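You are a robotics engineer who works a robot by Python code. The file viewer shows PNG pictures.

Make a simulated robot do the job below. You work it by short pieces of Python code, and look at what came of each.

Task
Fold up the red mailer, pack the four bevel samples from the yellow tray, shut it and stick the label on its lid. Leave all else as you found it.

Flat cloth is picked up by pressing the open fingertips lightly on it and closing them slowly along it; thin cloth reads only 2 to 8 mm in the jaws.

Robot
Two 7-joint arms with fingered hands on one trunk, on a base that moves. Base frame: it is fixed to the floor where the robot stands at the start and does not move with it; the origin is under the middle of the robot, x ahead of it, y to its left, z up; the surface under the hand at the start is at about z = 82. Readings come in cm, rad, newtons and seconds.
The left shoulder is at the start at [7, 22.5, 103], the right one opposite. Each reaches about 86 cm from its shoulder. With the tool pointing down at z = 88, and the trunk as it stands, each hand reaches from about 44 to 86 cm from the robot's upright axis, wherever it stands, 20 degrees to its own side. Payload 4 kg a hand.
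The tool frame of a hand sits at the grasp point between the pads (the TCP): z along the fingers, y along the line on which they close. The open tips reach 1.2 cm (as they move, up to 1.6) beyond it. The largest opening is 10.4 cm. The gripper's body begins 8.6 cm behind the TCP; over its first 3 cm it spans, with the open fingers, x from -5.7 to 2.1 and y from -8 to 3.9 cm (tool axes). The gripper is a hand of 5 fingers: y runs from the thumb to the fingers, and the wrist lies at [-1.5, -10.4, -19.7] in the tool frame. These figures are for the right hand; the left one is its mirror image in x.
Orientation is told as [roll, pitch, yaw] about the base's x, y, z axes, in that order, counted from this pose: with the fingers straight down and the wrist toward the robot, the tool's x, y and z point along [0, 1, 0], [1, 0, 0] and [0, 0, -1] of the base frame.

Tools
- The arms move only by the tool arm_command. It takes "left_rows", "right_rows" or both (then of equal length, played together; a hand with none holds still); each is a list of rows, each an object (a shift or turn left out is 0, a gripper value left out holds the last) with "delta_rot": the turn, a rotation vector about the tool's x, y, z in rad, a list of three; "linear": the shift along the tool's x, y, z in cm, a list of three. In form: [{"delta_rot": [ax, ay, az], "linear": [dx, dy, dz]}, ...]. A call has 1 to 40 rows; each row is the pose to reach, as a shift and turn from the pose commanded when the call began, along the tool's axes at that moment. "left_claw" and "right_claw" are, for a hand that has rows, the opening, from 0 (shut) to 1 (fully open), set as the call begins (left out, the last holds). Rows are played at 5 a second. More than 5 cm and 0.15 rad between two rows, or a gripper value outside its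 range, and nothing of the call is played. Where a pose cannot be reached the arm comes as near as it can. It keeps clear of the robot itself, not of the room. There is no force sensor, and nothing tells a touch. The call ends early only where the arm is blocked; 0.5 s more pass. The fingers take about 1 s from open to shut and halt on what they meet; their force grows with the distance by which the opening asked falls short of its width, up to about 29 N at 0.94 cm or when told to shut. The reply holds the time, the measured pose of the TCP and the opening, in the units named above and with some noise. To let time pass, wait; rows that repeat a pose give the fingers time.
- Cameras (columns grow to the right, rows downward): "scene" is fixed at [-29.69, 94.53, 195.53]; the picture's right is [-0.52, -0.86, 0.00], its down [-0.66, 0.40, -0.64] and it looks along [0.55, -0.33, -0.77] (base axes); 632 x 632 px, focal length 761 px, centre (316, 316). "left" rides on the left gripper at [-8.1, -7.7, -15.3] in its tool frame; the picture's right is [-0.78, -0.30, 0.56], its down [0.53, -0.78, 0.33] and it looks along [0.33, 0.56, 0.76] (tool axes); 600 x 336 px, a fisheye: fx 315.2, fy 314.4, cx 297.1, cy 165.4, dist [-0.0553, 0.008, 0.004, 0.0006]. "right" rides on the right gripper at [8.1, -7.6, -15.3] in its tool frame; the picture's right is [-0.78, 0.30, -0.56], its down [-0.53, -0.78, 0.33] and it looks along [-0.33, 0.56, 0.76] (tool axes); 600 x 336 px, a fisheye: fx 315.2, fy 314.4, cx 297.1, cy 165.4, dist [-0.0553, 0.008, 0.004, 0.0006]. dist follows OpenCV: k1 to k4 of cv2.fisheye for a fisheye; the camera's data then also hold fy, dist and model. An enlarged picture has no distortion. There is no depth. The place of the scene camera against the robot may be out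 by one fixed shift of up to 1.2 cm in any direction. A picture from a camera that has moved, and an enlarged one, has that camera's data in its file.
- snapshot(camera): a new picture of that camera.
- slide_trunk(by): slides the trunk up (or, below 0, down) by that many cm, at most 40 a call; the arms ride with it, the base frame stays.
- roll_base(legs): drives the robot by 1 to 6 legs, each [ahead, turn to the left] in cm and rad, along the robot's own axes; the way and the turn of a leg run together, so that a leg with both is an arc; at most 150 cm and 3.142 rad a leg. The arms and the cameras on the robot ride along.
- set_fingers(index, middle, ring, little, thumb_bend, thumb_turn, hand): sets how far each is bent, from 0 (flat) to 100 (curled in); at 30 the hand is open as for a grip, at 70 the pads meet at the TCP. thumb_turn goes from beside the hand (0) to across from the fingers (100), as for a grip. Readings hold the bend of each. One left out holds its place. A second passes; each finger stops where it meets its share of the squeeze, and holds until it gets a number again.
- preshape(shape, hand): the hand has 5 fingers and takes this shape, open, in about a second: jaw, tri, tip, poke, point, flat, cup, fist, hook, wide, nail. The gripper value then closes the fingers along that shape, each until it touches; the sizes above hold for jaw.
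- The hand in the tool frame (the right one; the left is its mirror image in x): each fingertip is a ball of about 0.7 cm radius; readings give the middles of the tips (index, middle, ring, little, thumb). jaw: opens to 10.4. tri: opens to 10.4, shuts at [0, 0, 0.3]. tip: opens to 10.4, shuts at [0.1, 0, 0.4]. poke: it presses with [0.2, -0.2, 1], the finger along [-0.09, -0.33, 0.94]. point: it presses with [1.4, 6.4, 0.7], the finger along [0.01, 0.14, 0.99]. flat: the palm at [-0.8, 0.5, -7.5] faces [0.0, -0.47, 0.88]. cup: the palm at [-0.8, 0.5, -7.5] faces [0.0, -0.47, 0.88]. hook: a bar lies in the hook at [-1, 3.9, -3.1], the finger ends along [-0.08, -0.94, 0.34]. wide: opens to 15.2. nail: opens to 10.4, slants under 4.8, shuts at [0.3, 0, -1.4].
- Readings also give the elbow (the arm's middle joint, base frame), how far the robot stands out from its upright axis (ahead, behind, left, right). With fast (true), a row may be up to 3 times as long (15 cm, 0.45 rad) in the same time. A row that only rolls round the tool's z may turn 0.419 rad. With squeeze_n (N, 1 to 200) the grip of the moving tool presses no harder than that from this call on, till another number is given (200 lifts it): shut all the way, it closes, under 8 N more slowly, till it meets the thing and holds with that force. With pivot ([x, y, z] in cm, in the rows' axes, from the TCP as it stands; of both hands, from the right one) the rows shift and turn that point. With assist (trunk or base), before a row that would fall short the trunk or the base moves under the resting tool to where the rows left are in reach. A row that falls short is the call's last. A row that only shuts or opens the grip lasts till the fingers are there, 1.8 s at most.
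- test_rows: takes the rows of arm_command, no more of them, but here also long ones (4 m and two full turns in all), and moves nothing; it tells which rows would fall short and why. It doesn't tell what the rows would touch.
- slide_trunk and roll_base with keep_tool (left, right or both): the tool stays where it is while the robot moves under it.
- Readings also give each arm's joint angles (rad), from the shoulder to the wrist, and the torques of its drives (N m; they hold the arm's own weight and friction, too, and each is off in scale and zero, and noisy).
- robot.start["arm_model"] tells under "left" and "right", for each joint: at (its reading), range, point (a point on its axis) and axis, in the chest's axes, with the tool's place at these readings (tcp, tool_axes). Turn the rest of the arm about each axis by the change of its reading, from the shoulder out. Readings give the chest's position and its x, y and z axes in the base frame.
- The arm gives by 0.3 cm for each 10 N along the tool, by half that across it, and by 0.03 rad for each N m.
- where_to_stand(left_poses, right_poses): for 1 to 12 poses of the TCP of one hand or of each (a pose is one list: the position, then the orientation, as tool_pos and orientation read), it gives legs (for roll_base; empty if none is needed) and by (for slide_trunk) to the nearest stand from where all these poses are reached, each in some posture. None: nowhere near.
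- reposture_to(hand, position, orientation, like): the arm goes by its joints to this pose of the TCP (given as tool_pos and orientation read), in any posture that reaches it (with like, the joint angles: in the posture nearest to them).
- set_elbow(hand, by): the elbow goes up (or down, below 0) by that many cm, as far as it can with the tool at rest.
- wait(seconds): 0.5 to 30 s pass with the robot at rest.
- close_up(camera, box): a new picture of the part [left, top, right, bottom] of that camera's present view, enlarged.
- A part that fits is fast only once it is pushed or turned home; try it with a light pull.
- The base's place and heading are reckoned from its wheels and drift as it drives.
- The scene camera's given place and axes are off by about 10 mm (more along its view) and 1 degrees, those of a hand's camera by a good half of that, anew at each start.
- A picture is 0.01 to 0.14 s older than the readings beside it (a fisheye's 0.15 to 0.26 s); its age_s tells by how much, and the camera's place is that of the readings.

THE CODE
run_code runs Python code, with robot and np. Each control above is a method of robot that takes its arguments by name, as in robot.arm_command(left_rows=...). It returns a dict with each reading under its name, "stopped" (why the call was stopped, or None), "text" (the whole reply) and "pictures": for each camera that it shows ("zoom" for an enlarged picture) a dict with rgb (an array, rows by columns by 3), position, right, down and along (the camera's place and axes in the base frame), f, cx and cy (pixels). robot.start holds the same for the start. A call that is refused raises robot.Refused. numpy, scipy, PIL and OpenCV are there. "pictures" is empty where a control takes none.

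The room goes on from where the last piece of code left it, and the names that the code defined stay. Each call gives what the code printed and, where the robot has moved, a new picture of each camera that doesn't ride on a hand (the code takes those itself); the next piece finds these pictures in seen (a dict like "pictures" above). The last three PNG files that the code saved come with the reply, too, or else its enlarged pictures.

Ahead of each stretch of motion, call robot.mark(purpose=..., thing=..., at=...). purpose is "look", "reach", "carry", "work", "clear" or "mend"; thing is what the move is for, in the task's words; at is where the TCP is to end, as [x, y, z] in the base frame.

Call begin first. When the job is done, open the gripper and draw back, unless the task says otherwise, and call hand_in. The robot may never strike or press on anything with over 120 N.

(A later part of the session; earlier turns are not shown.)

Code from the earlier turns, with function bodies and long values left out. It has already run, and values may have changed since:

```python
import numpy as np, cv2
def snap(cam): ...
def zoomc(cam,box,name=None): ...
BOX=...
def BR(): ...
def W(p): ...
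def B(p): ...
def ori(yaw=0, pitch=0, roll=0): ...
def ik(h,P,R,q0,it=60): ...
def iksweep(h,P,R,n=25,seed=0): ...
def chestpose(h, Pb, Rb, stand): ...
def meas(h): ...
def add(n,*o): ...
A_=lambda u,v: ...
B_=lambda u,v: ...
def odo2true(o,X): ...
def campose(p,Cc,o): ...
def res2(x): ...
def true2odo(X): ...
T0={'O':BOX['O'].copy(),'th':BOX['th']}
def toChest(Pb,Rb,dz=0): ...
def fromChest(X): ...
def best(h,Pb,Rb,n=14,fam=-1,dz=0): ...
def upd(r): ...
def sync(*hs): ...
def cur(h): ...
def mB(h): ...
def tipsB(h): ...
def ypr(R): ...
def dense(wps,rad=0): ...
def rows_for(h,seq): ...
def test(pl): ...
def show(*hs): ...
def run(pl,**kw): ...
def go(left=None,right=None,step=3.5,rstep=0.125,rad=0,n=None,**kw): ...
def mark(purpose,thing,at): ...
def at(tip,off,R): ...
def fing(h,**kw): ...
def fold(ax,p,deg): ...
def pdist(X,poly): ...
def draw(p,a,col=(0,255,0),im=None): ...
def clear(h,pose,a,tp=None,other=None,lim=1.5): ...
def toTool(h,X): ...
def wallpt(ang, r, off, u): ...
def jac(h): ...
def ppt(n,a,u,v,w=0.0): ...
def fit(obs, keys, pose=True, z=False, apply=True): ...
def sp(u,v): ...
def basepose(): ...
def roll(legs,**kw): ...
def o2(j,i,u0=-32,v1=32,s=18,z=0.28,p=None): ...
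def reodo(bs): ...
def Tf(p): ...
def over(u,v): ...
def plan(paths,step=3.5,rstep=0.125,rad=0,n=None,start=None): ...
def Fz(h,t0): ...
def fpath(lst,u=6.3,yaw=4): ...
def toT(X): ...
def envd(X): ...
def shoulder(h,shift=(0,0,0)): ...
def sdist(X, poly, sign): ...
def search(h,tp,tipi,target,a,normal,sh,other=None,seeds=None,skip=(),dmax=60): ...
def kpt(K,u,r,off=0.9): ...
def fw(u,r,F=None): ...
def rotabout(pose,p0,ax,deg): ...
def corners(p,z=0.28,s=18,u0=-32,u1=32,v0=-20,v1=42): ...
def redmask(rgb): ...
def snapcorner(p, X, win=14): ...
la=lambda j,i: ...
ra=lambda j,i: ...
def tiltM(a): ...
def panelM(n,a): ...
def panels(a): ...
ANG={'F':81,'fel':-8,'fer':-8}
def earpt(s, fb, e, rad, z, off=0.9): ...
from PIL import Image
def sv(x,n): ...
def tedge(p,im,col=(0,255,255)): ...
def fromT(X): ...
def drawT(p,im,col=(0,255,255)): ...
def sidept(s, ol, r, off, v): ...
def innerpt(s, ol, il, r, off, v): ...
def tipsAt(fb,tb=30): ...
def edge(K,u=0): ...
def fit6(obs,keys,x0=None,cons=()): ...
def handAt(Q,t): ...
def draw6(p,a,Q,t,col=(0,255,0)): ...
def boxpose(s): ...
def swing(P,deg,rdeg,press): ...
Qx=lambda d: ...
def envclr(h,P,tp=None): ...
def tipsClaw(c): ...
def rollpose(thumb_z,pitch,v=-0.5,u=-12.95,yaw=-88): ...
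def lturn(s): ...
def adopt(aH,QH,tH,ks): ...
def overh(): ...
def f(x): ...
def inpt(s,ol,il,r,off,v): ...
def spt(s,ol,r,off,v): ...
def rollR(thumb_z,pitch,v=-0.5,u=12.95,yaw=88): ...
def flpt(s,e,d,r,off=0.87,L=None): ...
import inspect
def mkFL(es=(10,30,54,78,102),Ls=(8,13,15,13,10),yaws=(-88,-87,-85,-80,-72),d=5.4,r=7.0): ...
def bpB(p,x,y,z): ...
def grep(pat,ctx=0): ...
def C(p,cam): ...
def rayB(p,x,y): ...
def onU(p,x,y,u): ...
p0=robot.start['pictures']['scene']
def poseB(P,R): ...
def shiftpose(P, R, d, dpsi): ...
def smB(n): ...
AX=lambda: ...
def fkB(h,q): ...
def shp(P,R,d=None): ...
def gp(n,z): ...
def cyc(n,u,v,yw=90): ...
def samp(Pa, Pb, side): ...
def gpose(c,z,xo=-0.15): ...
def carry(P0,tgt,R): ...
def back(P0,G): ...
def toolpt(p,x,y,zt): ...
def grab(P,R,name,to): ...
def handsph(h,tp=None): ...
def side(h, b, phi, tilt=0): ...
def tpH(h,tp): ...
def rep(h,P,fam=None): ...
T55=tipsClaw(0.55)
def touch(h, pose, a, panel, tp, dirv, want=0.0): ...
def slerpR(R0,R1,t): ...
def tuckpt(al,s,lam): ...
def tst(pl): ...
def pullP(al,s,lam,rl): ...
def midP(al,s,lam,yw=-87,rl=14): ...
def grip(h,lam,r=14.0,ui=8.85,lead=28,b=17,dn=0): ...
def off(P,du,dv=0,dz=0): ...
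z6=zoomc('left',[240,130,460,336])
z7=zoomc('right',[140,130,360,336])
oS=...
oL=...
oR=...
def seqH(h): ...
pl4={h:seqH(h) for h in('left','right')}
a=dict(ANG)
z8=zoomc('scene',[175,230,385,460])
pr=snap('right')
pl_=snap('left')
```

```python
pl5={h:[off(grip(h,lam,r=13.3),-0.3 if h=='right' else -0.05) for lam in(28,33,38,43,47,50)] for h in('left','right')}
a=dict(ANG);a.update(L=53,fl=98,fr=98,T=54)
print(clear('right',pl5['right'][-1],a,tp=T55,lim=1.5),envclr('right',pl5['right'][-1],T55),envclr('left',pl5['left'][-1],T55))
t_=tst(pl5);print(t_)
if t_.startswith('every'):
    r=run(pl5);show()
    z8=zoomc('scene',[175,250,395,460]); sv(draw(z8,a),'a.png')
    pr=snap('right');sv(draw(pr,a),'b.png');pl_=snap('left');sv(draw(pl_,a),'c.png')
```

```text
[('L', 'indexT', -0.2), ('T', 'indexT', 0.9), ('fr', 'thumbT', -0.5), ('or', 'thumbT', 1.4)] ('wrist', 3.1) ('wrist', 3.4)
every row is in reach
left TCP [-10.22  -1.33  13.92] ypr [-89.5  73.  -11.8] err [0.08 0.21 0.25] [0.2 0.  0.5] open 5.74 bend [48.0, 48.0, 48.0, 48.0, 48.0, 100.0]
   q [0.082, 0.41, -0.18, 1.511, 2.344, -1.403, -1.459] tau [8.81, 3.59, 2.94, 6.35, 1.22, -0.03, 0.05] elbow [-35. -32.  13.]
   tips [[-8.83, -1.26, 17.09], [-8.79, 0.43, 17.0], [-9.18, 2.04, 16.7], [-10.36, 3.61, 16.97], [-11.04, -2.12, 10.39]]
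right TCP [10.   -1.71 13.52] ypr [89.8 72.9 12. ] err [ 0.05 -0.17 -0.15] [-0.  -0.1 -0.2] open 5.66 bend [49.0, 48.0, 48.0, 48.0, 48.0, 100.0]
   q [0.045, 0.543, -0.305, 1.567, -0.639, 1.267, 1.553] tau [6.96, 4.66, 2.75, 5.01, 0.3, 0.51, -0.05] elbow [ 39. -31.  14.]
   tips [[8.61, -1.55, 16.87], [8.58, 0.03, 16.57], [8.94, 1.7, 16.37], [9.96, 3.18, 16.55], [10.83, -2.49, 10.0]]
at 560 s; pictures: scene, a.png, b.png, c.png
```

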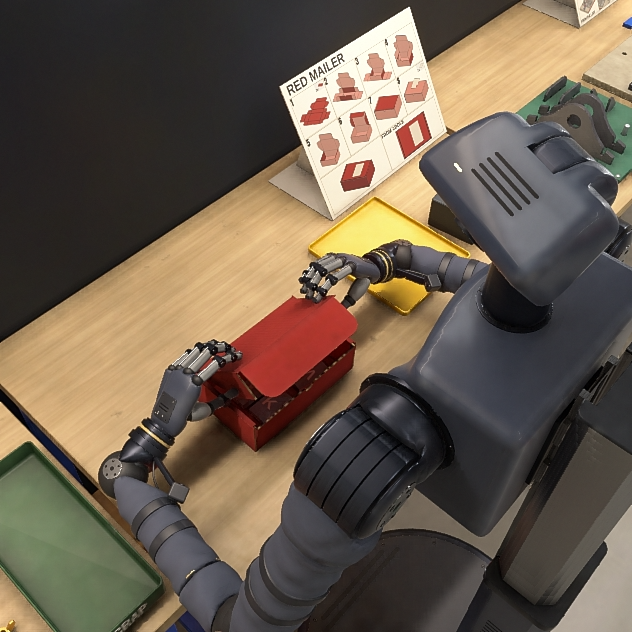

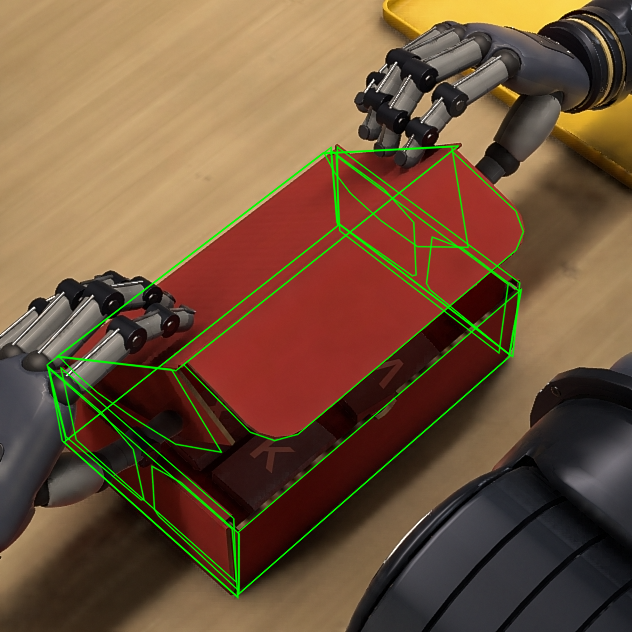

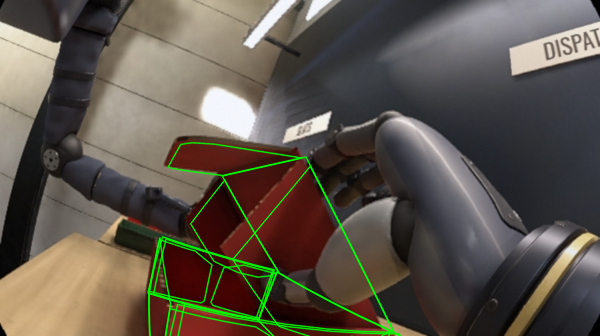

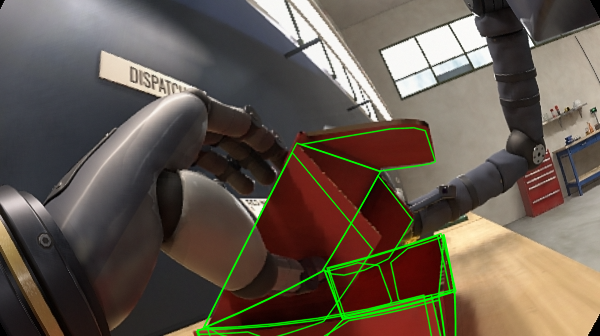

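```python
ANG.update(L=53,fl=89,fr=89,T=53)
RI55=T55[0];T9=tipsClaw(0.9);LT9=tpH('left',T9)[4]
Rn=cur('right');tipR=Rn[0]+Rn[1]@RI55;print(tipR)
RR=ori(90,38,0)
def thumbP(lam,T,s,u=-3.5,R=ori(-86,40,15),o=0.87):
    a=dict(ANG);a['L']=lam+4;a['T']=T
    return at(ppt('T',a,u,30.2+s,-o),LT9,R),a
TL0,_=thumbP(49,53,5.2,o=2.0);print(TL0[0],(TL0[0]+tpH('left',T9)@TL0[1].T).round(1))
Ln=cur('left')
wL6=[off(Ln,-4.0,0,1.2),at(np.array([-18,-5,17.5]),LT9,ori(-89,55,0)),at(np.array([-13,-8,20.3]),LT9,ori(-87,44,10)),at(np.array([-5,-8.5,20.]),LT9,TL0[1]),TL0]
pL6=plan({'left':wL6},step=3.4,rstep=0.13,rad=2)['left'];n=len(pL6)
pR6=[at(tipR+[0,0,0.0],RI55,slerpR(Rn[1],RR,min(1,(i+1)/7))) for i in range(n)]
for a_,b_ in zip(pL6,pR6):
    print(a_[0].round(1),clear('left',a_,ANG,tp=T9,other=(b_,T55),lim=1.5),'|',b_[0].round(1),clear('right',b_,ANG,tp=T55,lim=1.0))
pl6={'left':pL6,'right':pR6};print(tst(pl6))
steps7=[(49,60,5.2),(49,72,5.0),(49,84,4.7),(49,95,4.4),(50,104,4.2),(55,104,4.0),(60,104,3.7),(64,104,3.3),(68,102,2.9)]
def lidR(lam,r=13.3,R=RR,o=0.72,u=8.6):
    a=dict(ANG);a['L']=lam+4;return at(ppt('L',a,u,15.25+r,-o),RI55,R)
print(lidR(49)[0],pR6[-1][0])
for lam,T,s in steps7:
    P,a=thumbP(lam,T,s);print(lam,T,P[0].round(1),ppt('T',a,0,37.15)[1:].round(1),clear('left',P,a,tp=T9,other=(lidR(lam),T55),lim=1.3))
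```

```text
[ 8.55  -1.449 16.937]
[ 0.53  -9.303 21.888] [[  4.9 -10.4  24.8]
 [  4.8  -8.7  25.2]
 [  4.5  -7.2  25.9]
 [  3.2  -6.2  27.6]
 [ -3.5  -8.6  18.4]]
[-11.4  -1.5  14. ] [('fel', 'thumbT', 1.1), ('fl', 'thumbT', 0.8), ('ol', 'thumbT', 0.5), ('il', 'thumbT', 0.9)] | [10.2 -1.4 13.8] [('L', 'indexT', -0.2), ('T', 'indexT', 0.9), ('fr', 'thumbT', -0.7)]
[-13.7  -1.7  15. ] [] | [10.5 -1.3 14. ] [('L', 'indexT', -0.2), ('T', 'indexT', 0.9), ('fr', 'thumbT', -0.1)]
[-14.6  -2.8  17.4] [] | [10.7 -1.2 14.1] [('L', 'indexT', -0.2), ('T', 'indexT', 0.9), ('fr', 'thumbT', 0.4)]
[-14.9  -3.9  19.9] [] | [11.  -1.1 14.4] [('L', 'indexT', -0.2), ('T', 'indexT', 0.8), ('fr', 'thumbT', 0.9)]
[-14.5  -5.2  22. ] [] | [11.2 -1.  14.6] [('L', 'indexT', -0.2), ('T', 'indexT', 0.8)]
[-12.   -6.9  23.1] [] | [11.4 -0.9 14.8] [('L', 'indexT', -0.2), ('T', 'indexT', 0.8)]
[-9.2 -8.3 23.9] [] | [11.5 -0.9 15.1] [('L', 'indexT', -0.2), ('T', 'indexT', 0.8)]
[-5.9 -8.8 23.9] [] | [11.5 -0.9 15.1] [('L', 'indexT', -0.2), ('T', 'indexT', 0.8)]
[-2.6 -9.1 23.6] [] | [11.5 -0.9 15.1] [('L', 'indexT', -0.2), ('T', 'indexT', 0.8)]
[-0.3 -9.2 22.7] [] | [11.5 -0.9 15.1] [('L', 'indexT', -0.2), ('T', 'indexT', 0.8)]
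[ 0.5 -9.3 21.9] [('T', 'thumbT', 1.2)] | [11.5 -0.9 15.1] [('L', 'indexT', -0.2), ('T', 'indexT', 0.8)]
every row is in reach
[11.592 -0.794 15.163] [11.542 -0.858 15.11 ]
49 60 [ 0.5 -9.  20.1] [-9.7 15.3] [('T', 'thumbT', 0.0)]
49 72 [ 0.5 -8.5 19.2] [-9.1 14. ] [('T', 'thumbT', 0.0)]
49 84 [ 0.5 -7.8 18.4] [-8.2 12.8] [('T', 'thumbT', 0.0)]
49 95 [ 0.5 -7.1 18. ] [-7.2 11.9] [('T', 'thumbT', 0.0)]
50 104 [ 0.5 -6.6 17.4] [-6.3 11.1] [('T', 'thumbT', 0.0)]
55 104 [ 0.5 -7.  16.4] [-6.6  9.8] [('T', 'thumbT', 0.0)]
60 104 [ 0.5 -7.3 15.4] [-6.7  8.5] [('T', 'thumbT', 0.0)]
64 104 [ 0.5 -7.5 14.7] [-6.7  7.5] [('T', 'thumbT', 0.0)]
68 102 [ 0.5 -7.7 14.1] [-6.9  6.5] [('L', 'thumbT', 1.1), ('T', 'thumbT', 0.0)]
at 560 s; pictures: scene
```

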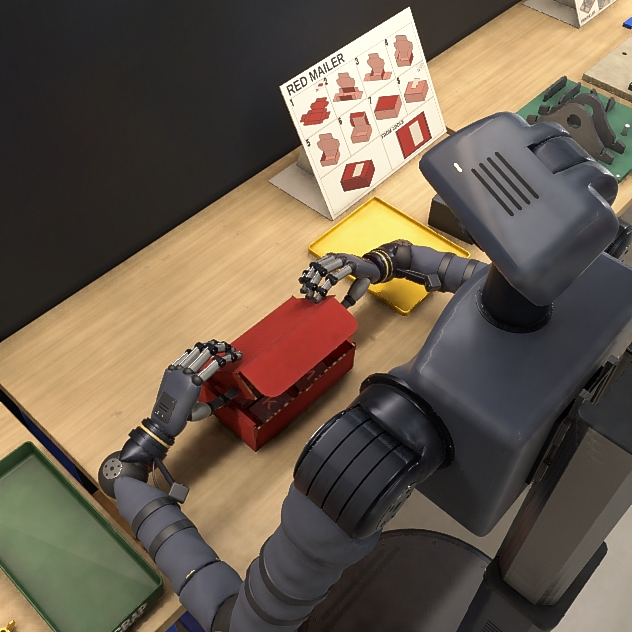

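```python
TL0,_=thumbP(49,53,5.2,o=2.3)
wL6=[off(Ln,-4.0,0,0.9),at(np.array([-18,-5,17.0]),LT9,ori(-89,55,0)),at(np.array([-13,-8,20.]),LT9,ori(-87,44,10)),at(np.array([-5,-8.5,19.8]),LT9,TL0[1]),TL0]
pL6=plan({'left':wL6},step=3.4,rstep=0.13,rad=2)['left'];n=len(pL6)
pR6=[at(tipR,RI55,slerpR(Rn[1],RR,min(1,(i+1)/8))) for i in range(n)]
for a_ in pL6:
    c_=clear('left',a_,ANG,tp=T55,lim=1.2)
    if c_: print(a_[0].round(1),c_)
pl6={'left':pL6,'right':pR6}
t_=tst(pl6);print(t_)
if t_.startswith('every'):
    mark('reach','tuck flap of the red mailer lid',TL0[0])
    r=run(pl6);show()
    z8=zoomc('scene',[175,250,395,460]); sv(draw(z8,ANG),'a.png')
    pr=snap('right');sv(draw(pr,ANG),'b.png');pl_=snap('left');sv(draw(pl_,ANG),'c.png')
```

```text
[-11.4  -1.5  13.9] [('L', 'indexT', -0.0), ('T', 'indexT', 0.8), ('fl', 'thumbT', 0.2)]
[-13.7  -1.7  14.7] [('L', 'indexT', 0.9), ('fl', 'indexT', 1.0)]
every row is in reach
left TCP [ 0.82 -8.95 22.39] ypr [-85.9  39.8  15.2] err [0.29 0.42 0.21] [0.2 0.3 0.2] open 5.67 bend [48.0, 48.0, 48.0, 48.0, 49.0, 100.0]
   q [0.195, 0.613, -0.494, 2.391, 1.429, -0.927, -0.846] tau [7.26, 2.05, 3.54, 4.7, 0.6, 0.93, 0.06] elbow [-40. -29.  16.]
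   tips [[3.76, -9.8, 24.02], [3.83, -8.22, 24.64], [3.42, -6.73, 25.29], [2.69, -5.63, 26.77], [-1.81, -8.4, 20.0]]
right TCP [11.52 -1.07 15.05] ypr [89.8 37.9  0.1] err [-0.02 -0.21 -0.06] [-0.1 -0.1 -0.2] open 5.66 bend [48.0, 48.0, 48.0, 48.0, 49.0, 100.0]
   q [0.255, 0.855, -0.449, 1.901, -1.066, 1.059, 1.873] tau [7.95, 7.23, 4.99, 4.34, 0.67, 0.0, 0.07] elbow [ 47. -26.  22.]
   tips [[8.46, -1.62, 17.0], [8.43, 0.0, 16.97], [8.64, 1.68, 17.29], [9.19, 3.09, 18.27], [14.28, -1.1, 12.58]]
at 563 s; pictures: scene, a.png, b.png, c.png
```

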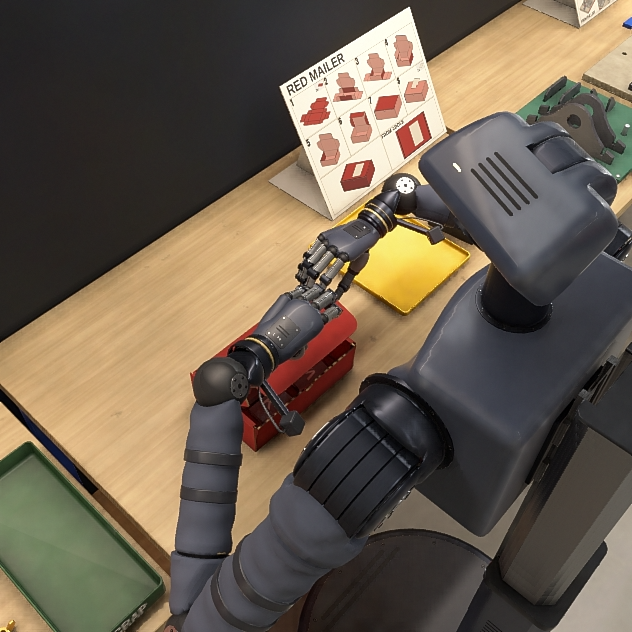

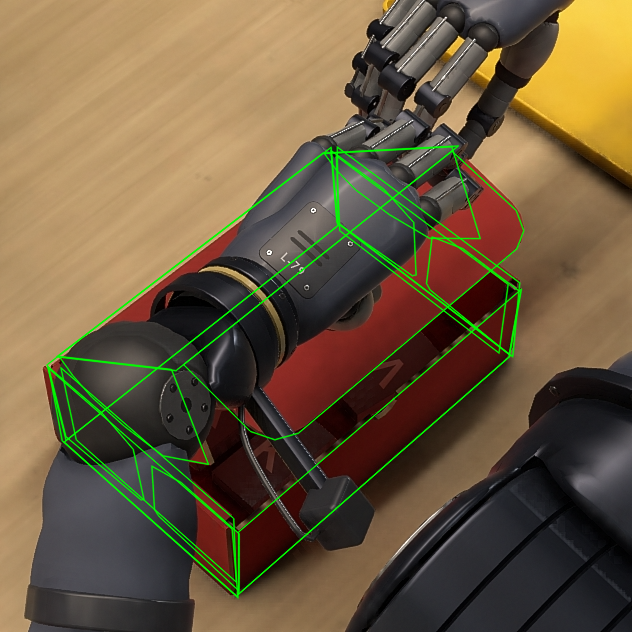

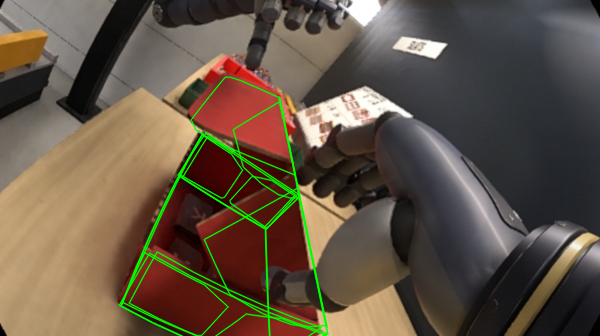

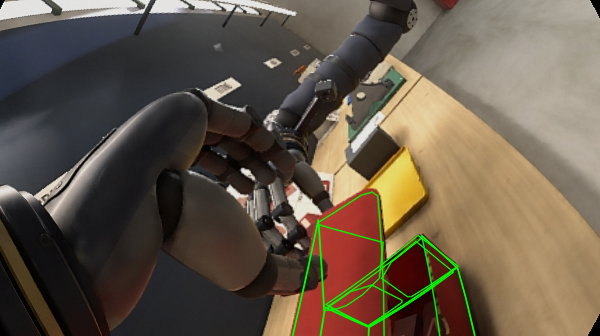

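```python
EL=np.array([0.25,0.35,0.2])
def rows7(st):
    pl={'left':[],'right':[]}
    for lam,T,s in st:
        P,a=thumbP(lam,T,s,o=0.8);pl['left'].append((P[0]-EL,P[1]));pl['right'].append(lidR(lam,o=0.68))
    return pl,a
pl7,a=rows7([(49,50,5.2),(49,60,5.2),(49,72,5.0),(49,84,4.7),(49.5,95,4.4),(51,103,4.2),(54,104,4.1),(56,104,4.0)])
pl7['left'][0]=off(pl7['left'][0],0,0,0.6)
t_=tst(pl7);print(t_)
if t_.startswith('every'):
    mark('work','tuck flap of the red mailer lid (tuck it in)',pl7['left'][-1][0])
    r=run(pl7,left_claw=0.9);show()
    z8=zoomc('scene',[175,250,395,460]); sv(draw(z8,a),'a.png')
    z7=zoomc('right',[100,90,340,336]);sv(draw(z7,a),'b.png');pl_=snap('left');sv(draw(pl_,a),'c.png')
```

```text
every row is in reach
left TCP [ 0.39 -7.07 16.06] ypr [-85.8  39.7  14.8] err [0.11 0.32 0.18] [-0.2  0.3  0.3] open 9.33 bend [34.0, 34.0, 34.0, 35.0, 34.0, 97.0]
   q [0.112, 0.604, -0.525, 2.218, 1.524, -0.873, -1.124] tau [6.99, 3.88, 5.17, 4.8, 0.09, 1.11, -0.28] elbow [-40. -31.  15.]
   tips [[4.9, -8.06, 18.93], [4.81, -6.45, 19.39], [4.38, -5.07, 20.08], [3.04, -3.98, 21.64], [-3.71, -6.59, 12.36]]
right TCP [11.73 -2.03 13.68] ypr [89.7 37.8  0. ] err [ 0.14 -0.15 -0.22] [-0.  -0.2 -0.3] open 5.71 bend [47.0, 48.0, 48.0, 48.0, 49.0, 100.0]
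   q [0.206, 0.864, -0.443, 1.911, -1.061, 1.045, 1.833] tau [6.99, 8.09, 4.76, 3.8, 0.72, 0.07, -0.01] elbow [ 48. -27.  21.]
   tips [[8.58, -2.6, 15.63], [8.64, -0.95, 15.6], [8.86, 0.73, 15.92], [9.41, 2.14, 16.91], [14.49, -2.06, 11.21]]
at 565 s; pictures: scene, a.png, b.png, c.png
```

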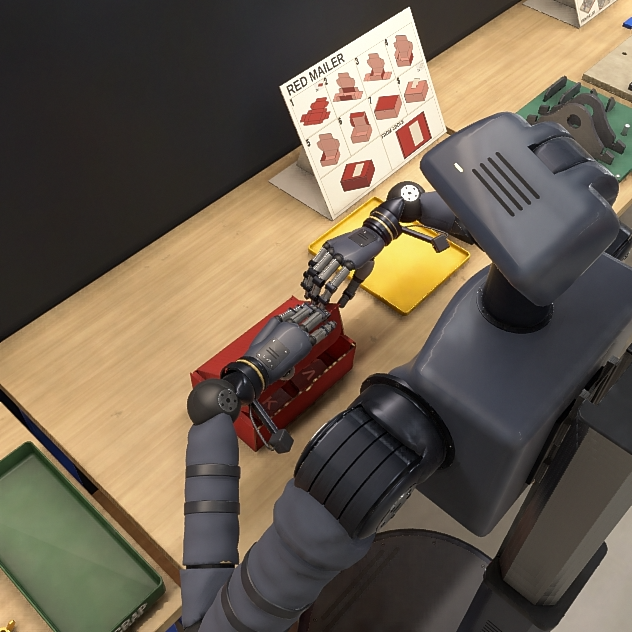

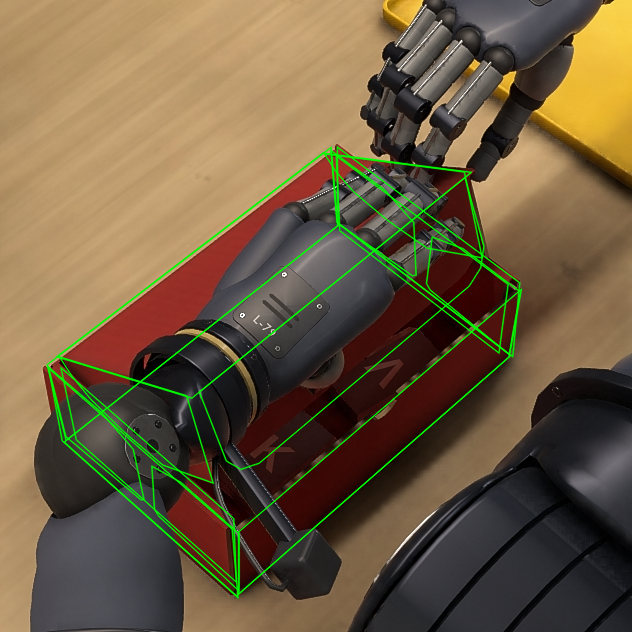

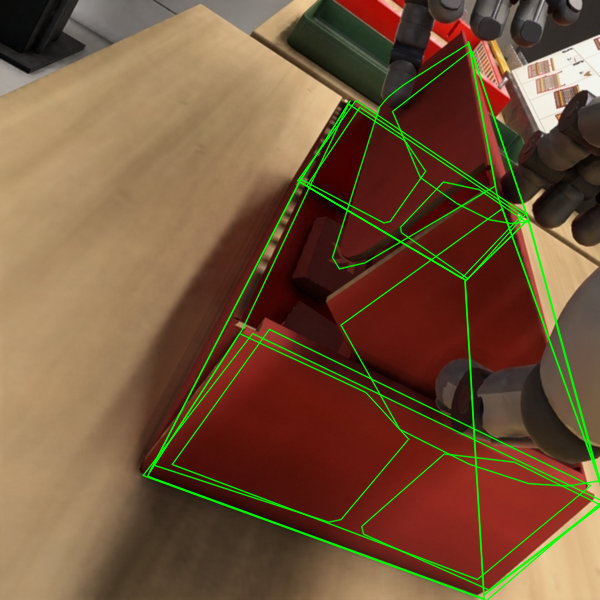

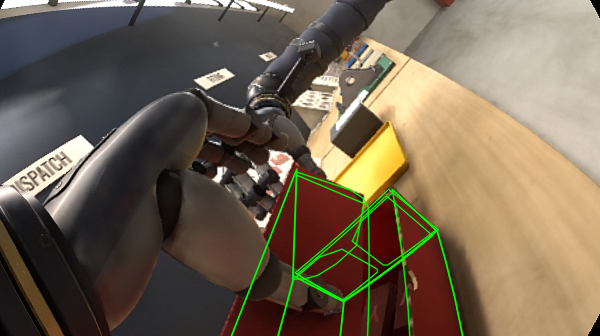

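```python
pl8,a=rows7([(59,104,3.8),(62,103.5,3.5),(65,103,3.2),(68,101.5,2.8),(70,100,2.5)])
print(clear('left',(pl8['left'][-1][0]+EL,pl8['left'][-1][1]),a,tp=T9,lim=1.5))
r=run(pl8);show()
z8=zoomc('scene',[175,250,395,460]); sv(z8['rgb'],'a.png')
z7=zoomc('right',[100,70,340,316]);sv(z7['rgb'],'b.png');z6=zoomc('left',[280,150,480,336]);sv(z6['rgb'],'c.png')
```

```text
[('L', 'thumbT', 0.8), ('T', 'thumbT', -0.0)]
left TCP [ 0.46 -8.09 13.58] ypr [-85.7  39.7  14.6] err [ 0.18  0.05 -0.22] [-0.4  0.3  0.3] open 9.26 bend [34.0, 34.0, 34.0, 35.0, 35.0, 98.0]
   q [0.052, 0.606, -0.538, 2.194, 1.532, -0.848, -1.21] tau [7.49, 2.38, 4.57, 6.67, 0.46, 1.53, -0.23] elbow [-40. -33.  15.]
   tips [[4.96, -9.08, 16.45], [4.88, -7.46, 16.91], [4.44, -6.08, 17.6], [3.1, -4.99, 19.15], [-3.91, -7.39, 9.87]]
right TCP [11.68 -3.59 11.11] ypr [89.5 38.1  0.1] err [ 0.09 -0.1   0.03] [-0.1  0.1 -0.5] open 5.66 bend [48.0, 48.0, 48.0, 48.0, 49.0, 100.0]
   q [0.115, 0.85, -0.426, 1.908, -1.075, 1.033, 1.761] tau [5.05, 8.49, 3.13, 4.29, 0.41, 0.68, 0.06] elbow [ 47. -30.  21.]
   tips [[8.57, -4.13, 13.01], [8.6, -2.5, 13.04], [8.82, -0.82, 13.36], [9.38, 0.58, 14.34], [14.31, -3.55, 8.63]]
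at 566 s; pictures: scene, a.png, b.png, c.png
```

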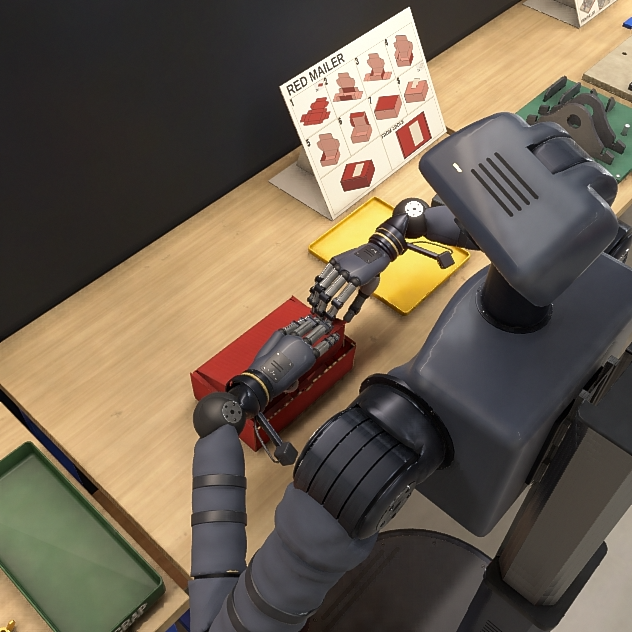

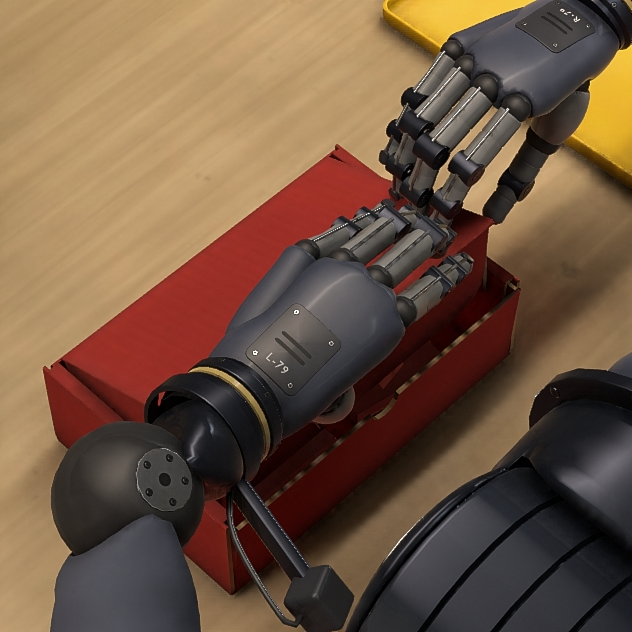

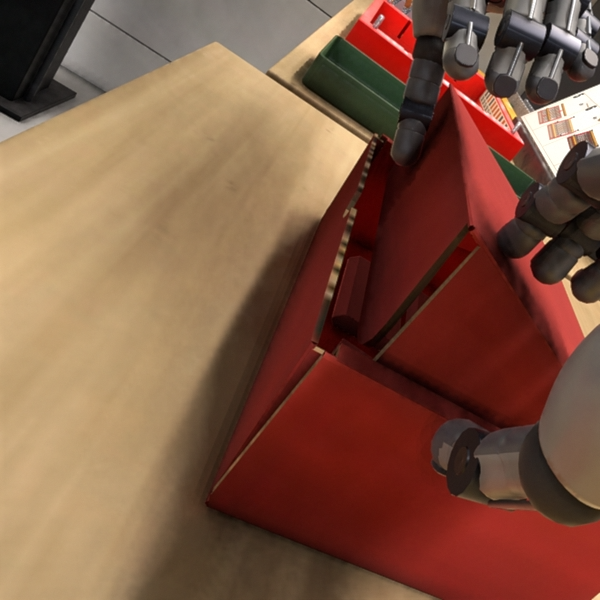

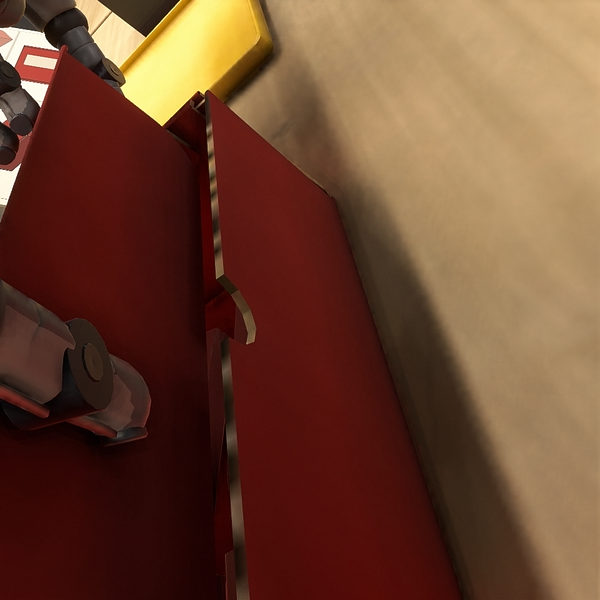

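```python
Ln=cur('left')
pL9=[off(Ln,0,-1.0,0.1),off(Ln,-0.3,-2.0,1.0),off(Ln,-1.5,-2.5,2.5),off(Ln,-3.5,-2.5,3.6),off(Ln,-6,-2,4.2),off(Ln,-8.5,-1.5,4.5),off(Ln,-10.5,-1,4.5),off(Ln,-11.5,-1,4.5)]
pR9=[lidR(l,o=0.7,R=ori(90,38,-3)) for l in(71,73,77,81,85,88.5,91,93)]
pl9={'left':pL9,'right':pR9};t_=tst(pl9);print(t_)
if t_.startswith('every'):
    mark('work','lid of the red mailer (press it home)',pR9[-1][0])
    r=run(pl9);show()
    a=dict(ANG);a.update(L=95,T=87)
    z8=zoomc('scene',[175,270,385,460]); sv(z8['rgb'],'a.png')
    z7=zoomc('right',[130,70,400,336]);sv(z7['rgb'],'b.png');pl_=snap('left');sv(draw(pl_,a),'c.png')
```

```text
every row is in reach
left TCP [-10.93  -8.88  18.38] ypr [-85.8  39.9  15.3] err [0.29 0.26 0.08] [0.3 0.1 0.2] open 9.44 bend [34.0, 34.0, 34.0, 35.0, 33.0, 98.0]
   q [-0.148, 0.862, -0.12, 2.264, 1.969, -0.974, -1.393] tau [4.06, 6.95, 4.62, 5.21, 0.9, 0.55, 0.12] elbow [-47. -38.  21.]
   tips [[-6.44, -9.91, 21.25], [-6.52, -8.3, 21.73], [-6.96, -6.93, 22.44], [-8.21, -5.82, 24.02], [-15.02, -8.16, 14.82]]
right TCP [11.6  -4.58  6.02] ypr [90.  38.3 -2.7] err [ 0.01 -0.12  0.09] [-0.3  0.3  0. ] open 5.72 bend [48.0, 47.0, 48.0, 48.0, 49.0, 100.0]
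   q [0.049, 0.796, -0.447, 1.815, -1.086, 1.04, 1.571] tau [5.45, 7.59, 4.1, 3.22, 0.2, 0.01, -0.1] elbow [ 46. -31.  19.]
   tips [[8.51, -5.24, 7.9], [8.47, -3.6, 8.07], [8.73, -1.95, 8.42], [9.28, -0.59, 9.46], [14.22, -4.39, 3.54]]
at 569 s; pictures: scene, a.png, b.png, c.png
```

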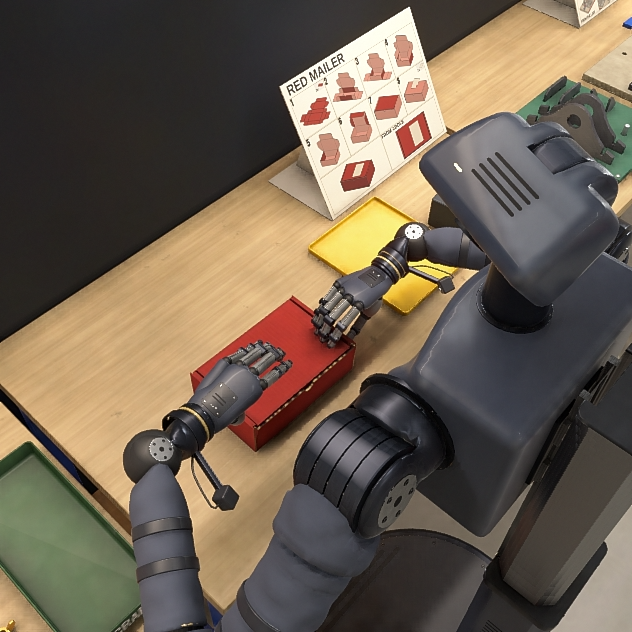

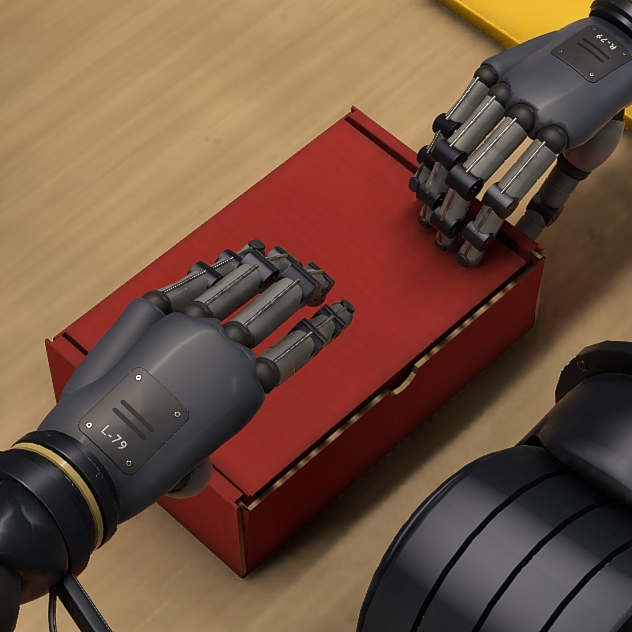

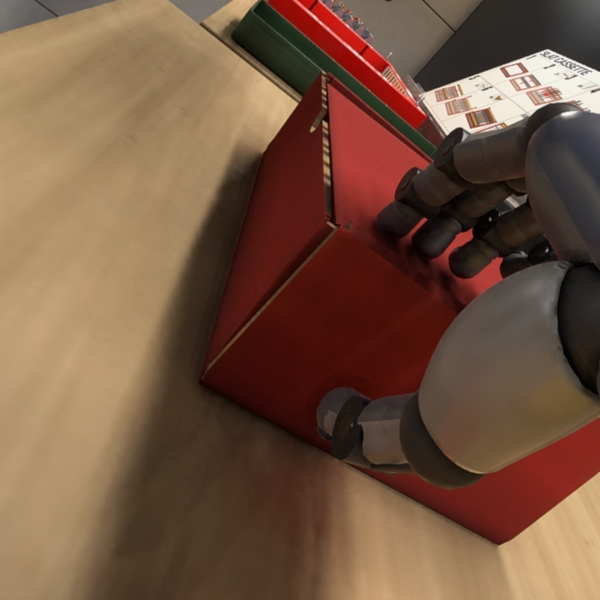

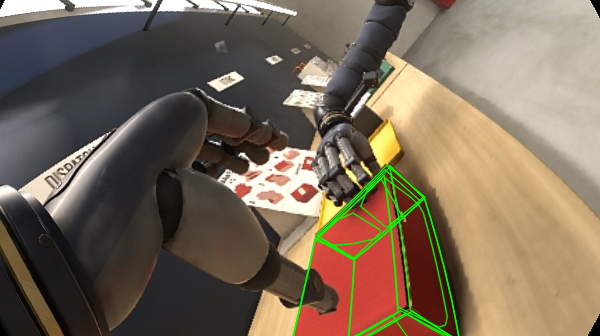

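```python
Rn=cur('right')
mark('clear','lid of the red mailer',Rn[0]+[2,0,5])
r=run({'right':[off(Rn,0,0,0.8),off(Rn,0.5,0,2.5),off(Rn,2,0,5.0)]})
upd(robot.wait(seconds=1.0));show('right')
z8=zoomc('scene',[175,270,385,460]); sv(z8['rgb'],'a.png')
z7=zoomc('right',[130,70,430,336]);sv(z7['rgb'],'b.png')
z6=zoomc('left',[290,30,470,336]);sv(z6['rgb'],'c.png')
```

```text
right TCP [13.46 -4.44 10.98] ypr [89.9 38.  -2.8] err [-0.14  0.01  0.05] [-0.2 -0.  -0.1] open 5.66 bend [48.0, 48.0, 48.0, 48.0, 49.0, 100.0]
   q [0.045, 0.887, -0.367, 1.922, -1.038, 1.051, 1.67] tau [7.29, 7.23, 5.23, 3.75, 0.93, -0.09, 0.12] elbow [ 48. -31.  22.]
   tips [[10.49, -5.12, 12.86], [10.3, -3.51, 12.95], [10.57, -1.81, 13.36], [11.12, -0.45, 14.41], [16.09, -4.25, 8.51]]
at 571 s; pictures: scene, a.png, b.png, c.png
```

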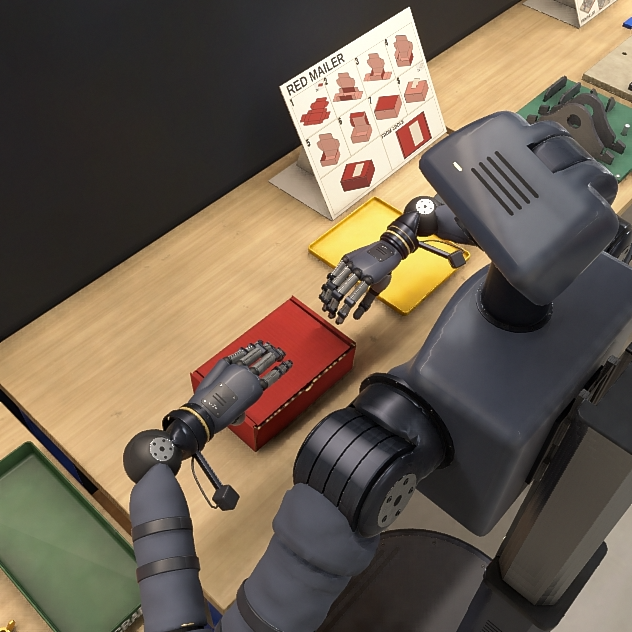

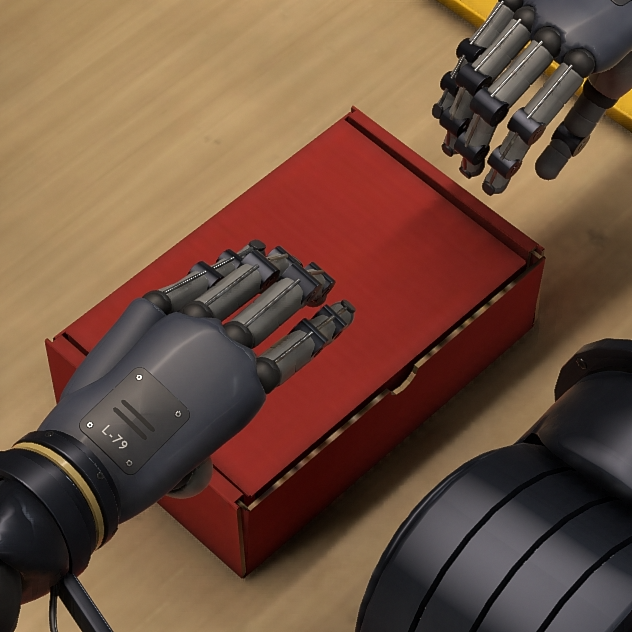

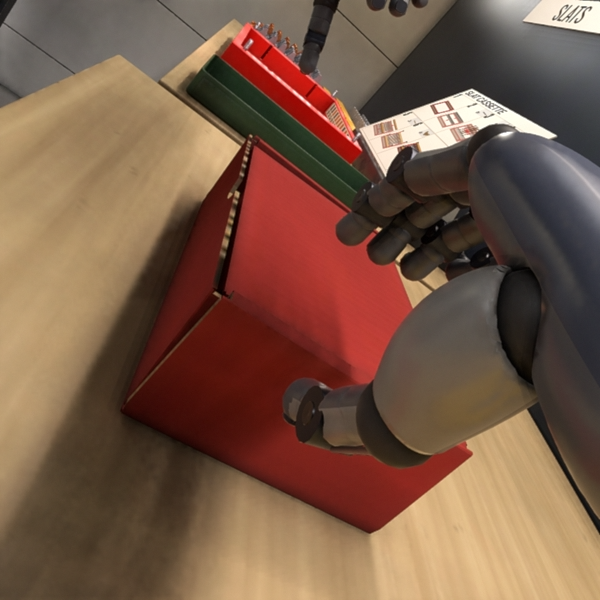

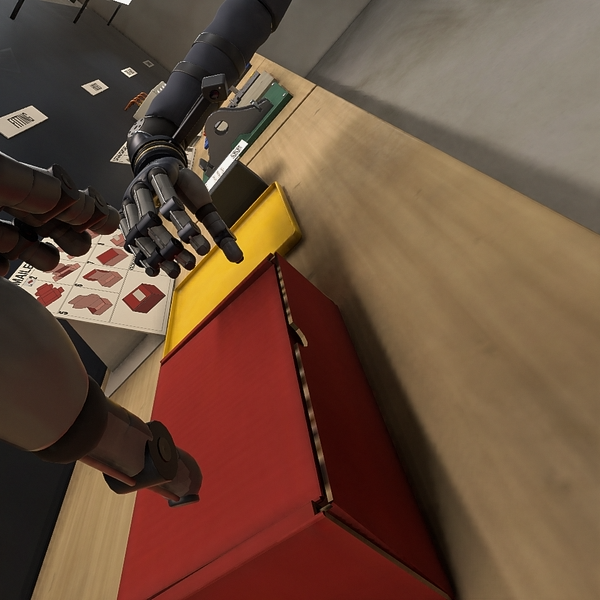

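```python
ANG.update(L=95.5,T=87)
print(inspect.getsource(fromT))
LB={k:fromT(np.array(v,float)).ravel() for k,v in dict(TL=(58.9,13.3,7.5),TR=(65.9,14.0,8.1),BL=(60.4,1.8,7.6)).items()}
print({k:v.round(1) for k,v in LB.items()})
print('box in T0',toT(np.zeros((1,3))).round(2), np.degrees(BOX['th']-T0['th']),'axis',AX().round(1))
print('table edge at u=0,60',fromT(np.array([4,-13.3,0.])).round(1),fromT(np.array([64,-12.3,0.])).round(1))
for yw in(7,20,30):
  for fam in(1,-1):
    print(yw,fam,'pick',rep('right',(np.array([59.5,-6,7.7]),ori(yw,70,0)),fam),'place',rep('right',(np.array([0,-4.3,10.7]),ori(yw-7,62,0)),fam))
im=Image.fromarray(p0['rgb']).crop((420,150,540,270)).resize((720,720),Image.BICUBIC);im.save('a.png')
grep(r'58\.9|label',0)
```

```text
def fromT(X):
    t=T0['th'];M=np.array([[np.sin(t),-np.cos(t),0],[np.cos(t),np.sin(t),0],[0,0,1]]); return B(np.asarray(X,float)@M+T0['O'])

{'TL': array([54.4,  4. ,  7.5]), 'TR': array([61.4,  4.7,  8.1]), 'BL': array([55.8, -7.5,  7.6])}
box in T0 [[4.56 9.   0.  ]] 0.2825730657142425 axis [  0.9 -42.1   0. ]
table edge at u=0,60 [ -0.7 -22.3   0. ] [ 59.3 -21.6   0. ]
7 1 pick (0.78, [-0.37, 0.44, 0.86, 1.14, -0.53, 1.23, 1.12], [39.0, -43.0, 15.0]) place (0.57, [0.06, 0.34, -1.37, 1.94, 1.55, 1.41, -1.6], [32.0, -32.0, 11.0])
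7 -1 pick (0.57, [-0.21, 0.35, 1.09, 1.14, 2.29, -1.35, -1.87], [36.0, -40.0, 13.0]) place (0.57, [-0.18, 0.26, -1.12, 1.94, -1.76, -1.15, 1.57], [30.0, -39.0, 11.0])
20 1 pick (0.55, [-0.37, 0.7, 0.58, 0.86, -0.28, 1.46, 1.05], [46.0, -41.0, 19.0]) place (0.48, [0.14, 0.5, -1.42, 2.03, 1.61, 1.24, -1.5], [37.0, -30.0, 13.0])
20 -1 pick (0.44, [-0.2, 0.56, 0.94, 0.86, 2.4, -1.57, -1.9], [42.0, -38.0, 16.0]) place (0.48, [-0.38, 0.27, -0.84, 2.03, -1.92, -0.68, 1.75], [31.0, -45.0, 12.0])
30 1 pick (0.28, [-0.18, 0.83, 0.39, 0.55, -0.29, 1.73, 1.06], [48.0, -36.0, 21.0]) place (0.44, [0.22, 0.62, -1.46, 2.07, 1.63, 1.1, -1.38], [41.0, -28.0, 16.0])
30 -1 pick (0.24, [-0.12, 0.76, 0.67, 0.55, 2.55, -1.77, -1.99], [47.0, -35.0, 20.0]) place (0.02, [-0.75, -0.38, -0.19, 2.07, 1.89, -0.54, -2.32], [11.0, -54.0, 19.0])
at 571 s; pictures: a.png
```

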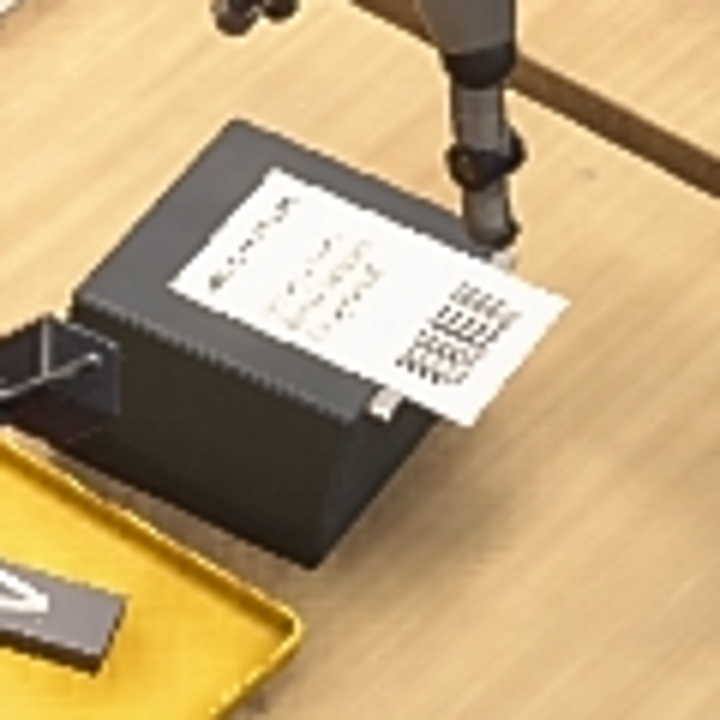

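```python
wR10=[(np.array([22,-7,15.]),ori(76,40,-2)),(np.array([42,-13,16.]),ori(38,47,0)),(np.array([58,-14.5,15.0]),ori(12,54,0))]
wL10=[(np.array([-17,-3,17.]),ori(-84,38,8)),(np.array([-21,5.5,14.]),ori(-82,35,0))]
pl10=plan({'right':wR10,'left':wL10},step=4.2,rstep=0.13,rad=4)
print(len(pl10['right']),min(envclr('right',P,T55)[1] for P in pl10['right']),min(envclr('left',P,T55)[1] for P in pl10['left']),[clear('left',P,ANG,tp=T9,lim=1.5) for P in pl10['left'] if clear('left',P,ANG,tp=T9,lim=1.5)])
t_=tst(pl10);print(t_)
if t_.startswith('every'):
    mark('reach','label on its dispenser',np.array([59.5,-6,7.7]))
    r=run(pl10,right_claw=0.32,left_claw=0.55);show()
    pr=snap('right');sv(pr['rgb'],'a.png')
    za=zoomc('right',[100,130,320,336]);sv(za['rgb'],'b.png')
    z8=zoomc('scene',[175,270,385,460]); sv(z8['rgb'],'c.png')
```

```text
14 6.6 11.0 []
every row is in reach
left TCP [-20.93   5.87  14.31] ypr [-81.9  35.    0.2] err [0.07 0.37 0.31] [0.2 0.1 0.1] open 5.75 bend [48.0, 48.0, 48.0, 48.0, 47.0, 100.0]
   q [0.363, 0.784, -0.302, 1.571, 2.039, -1.307, -1.328] tau [10.47, 7.9, 5.66, 4.85, 1.06, 0.34, 0.1] elbow [-45. -26.  21.]
   tips [[-17.66, 5.71, 16.04], [-17.95, 7.46, 16.1], [-18.29, 8.94, 16.47], [-19.17, 10.35, 17.49], [-23.68, 5.41, 11.98]]
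right TCP [ 57.56 -14.65  15.22] ypr [12.1 54.2 -0.2] err [-0.44 -0.15  0.22] [ 0.2 -0.2  0.1] open 3.27 bend [57.0, 57.0, 57.0, 57.0, 57.0, 100.0]
   q [-0.815, 0.433, 1.061, 1.599, -0.609, 1.087, 1.459] tau [-5.35, 8.7, 5.62, 3.48, 1.0, -0.02, 0.06] elbow [ 39. -55.  22.]
   tips [[56.58, -13.11, 16.96], [58.27, -12.76, 16.93], [59.93, -12.56, 17.16], [61.53, -13.26, 18.03], [57.79, -15.85, 13.12]]
at 574 s; pictures: scene, a.png, b.png, c.png
```

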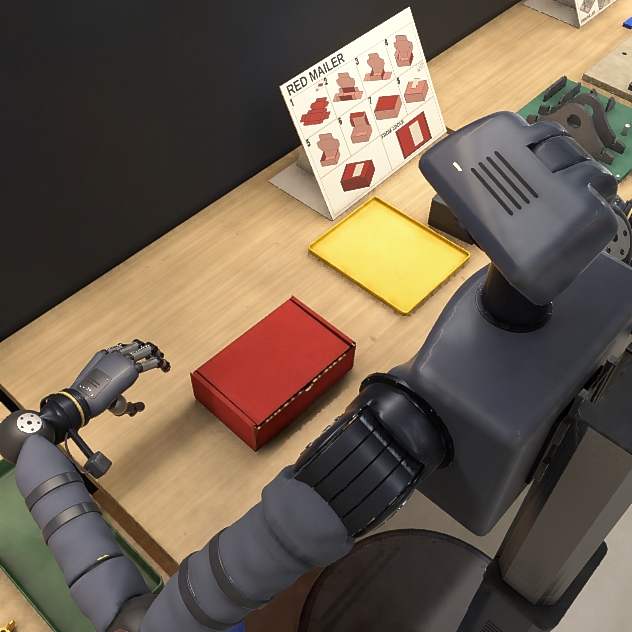

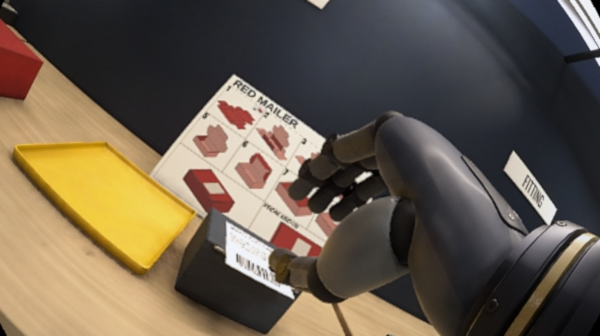

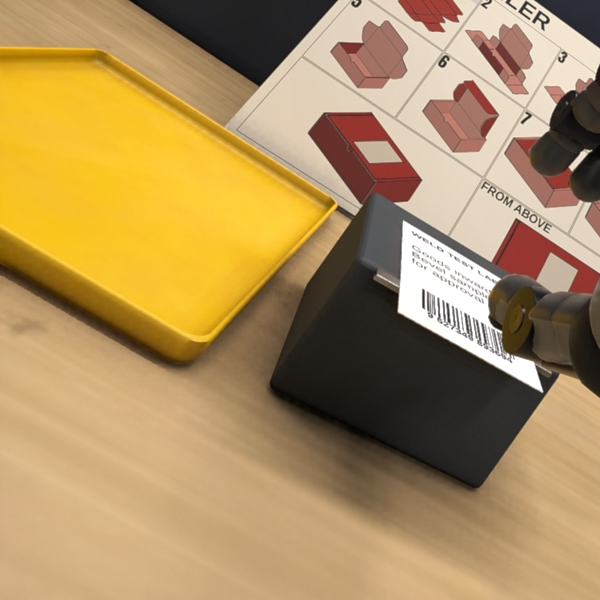

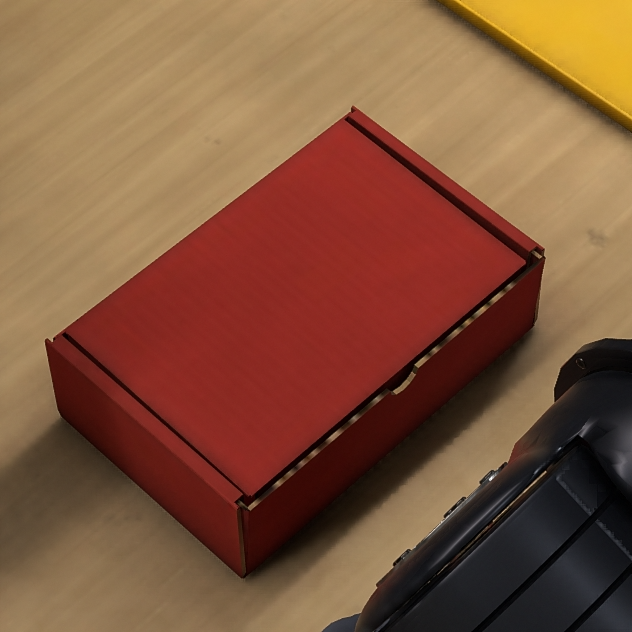

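```python
upd(robot.wait(seconds=0.5))
zb=zoomc('right',[195,200,315,315]);sv(zb['rgb'],'a.png')
```

```text
at 574 s; pictures: scene, a.png
```

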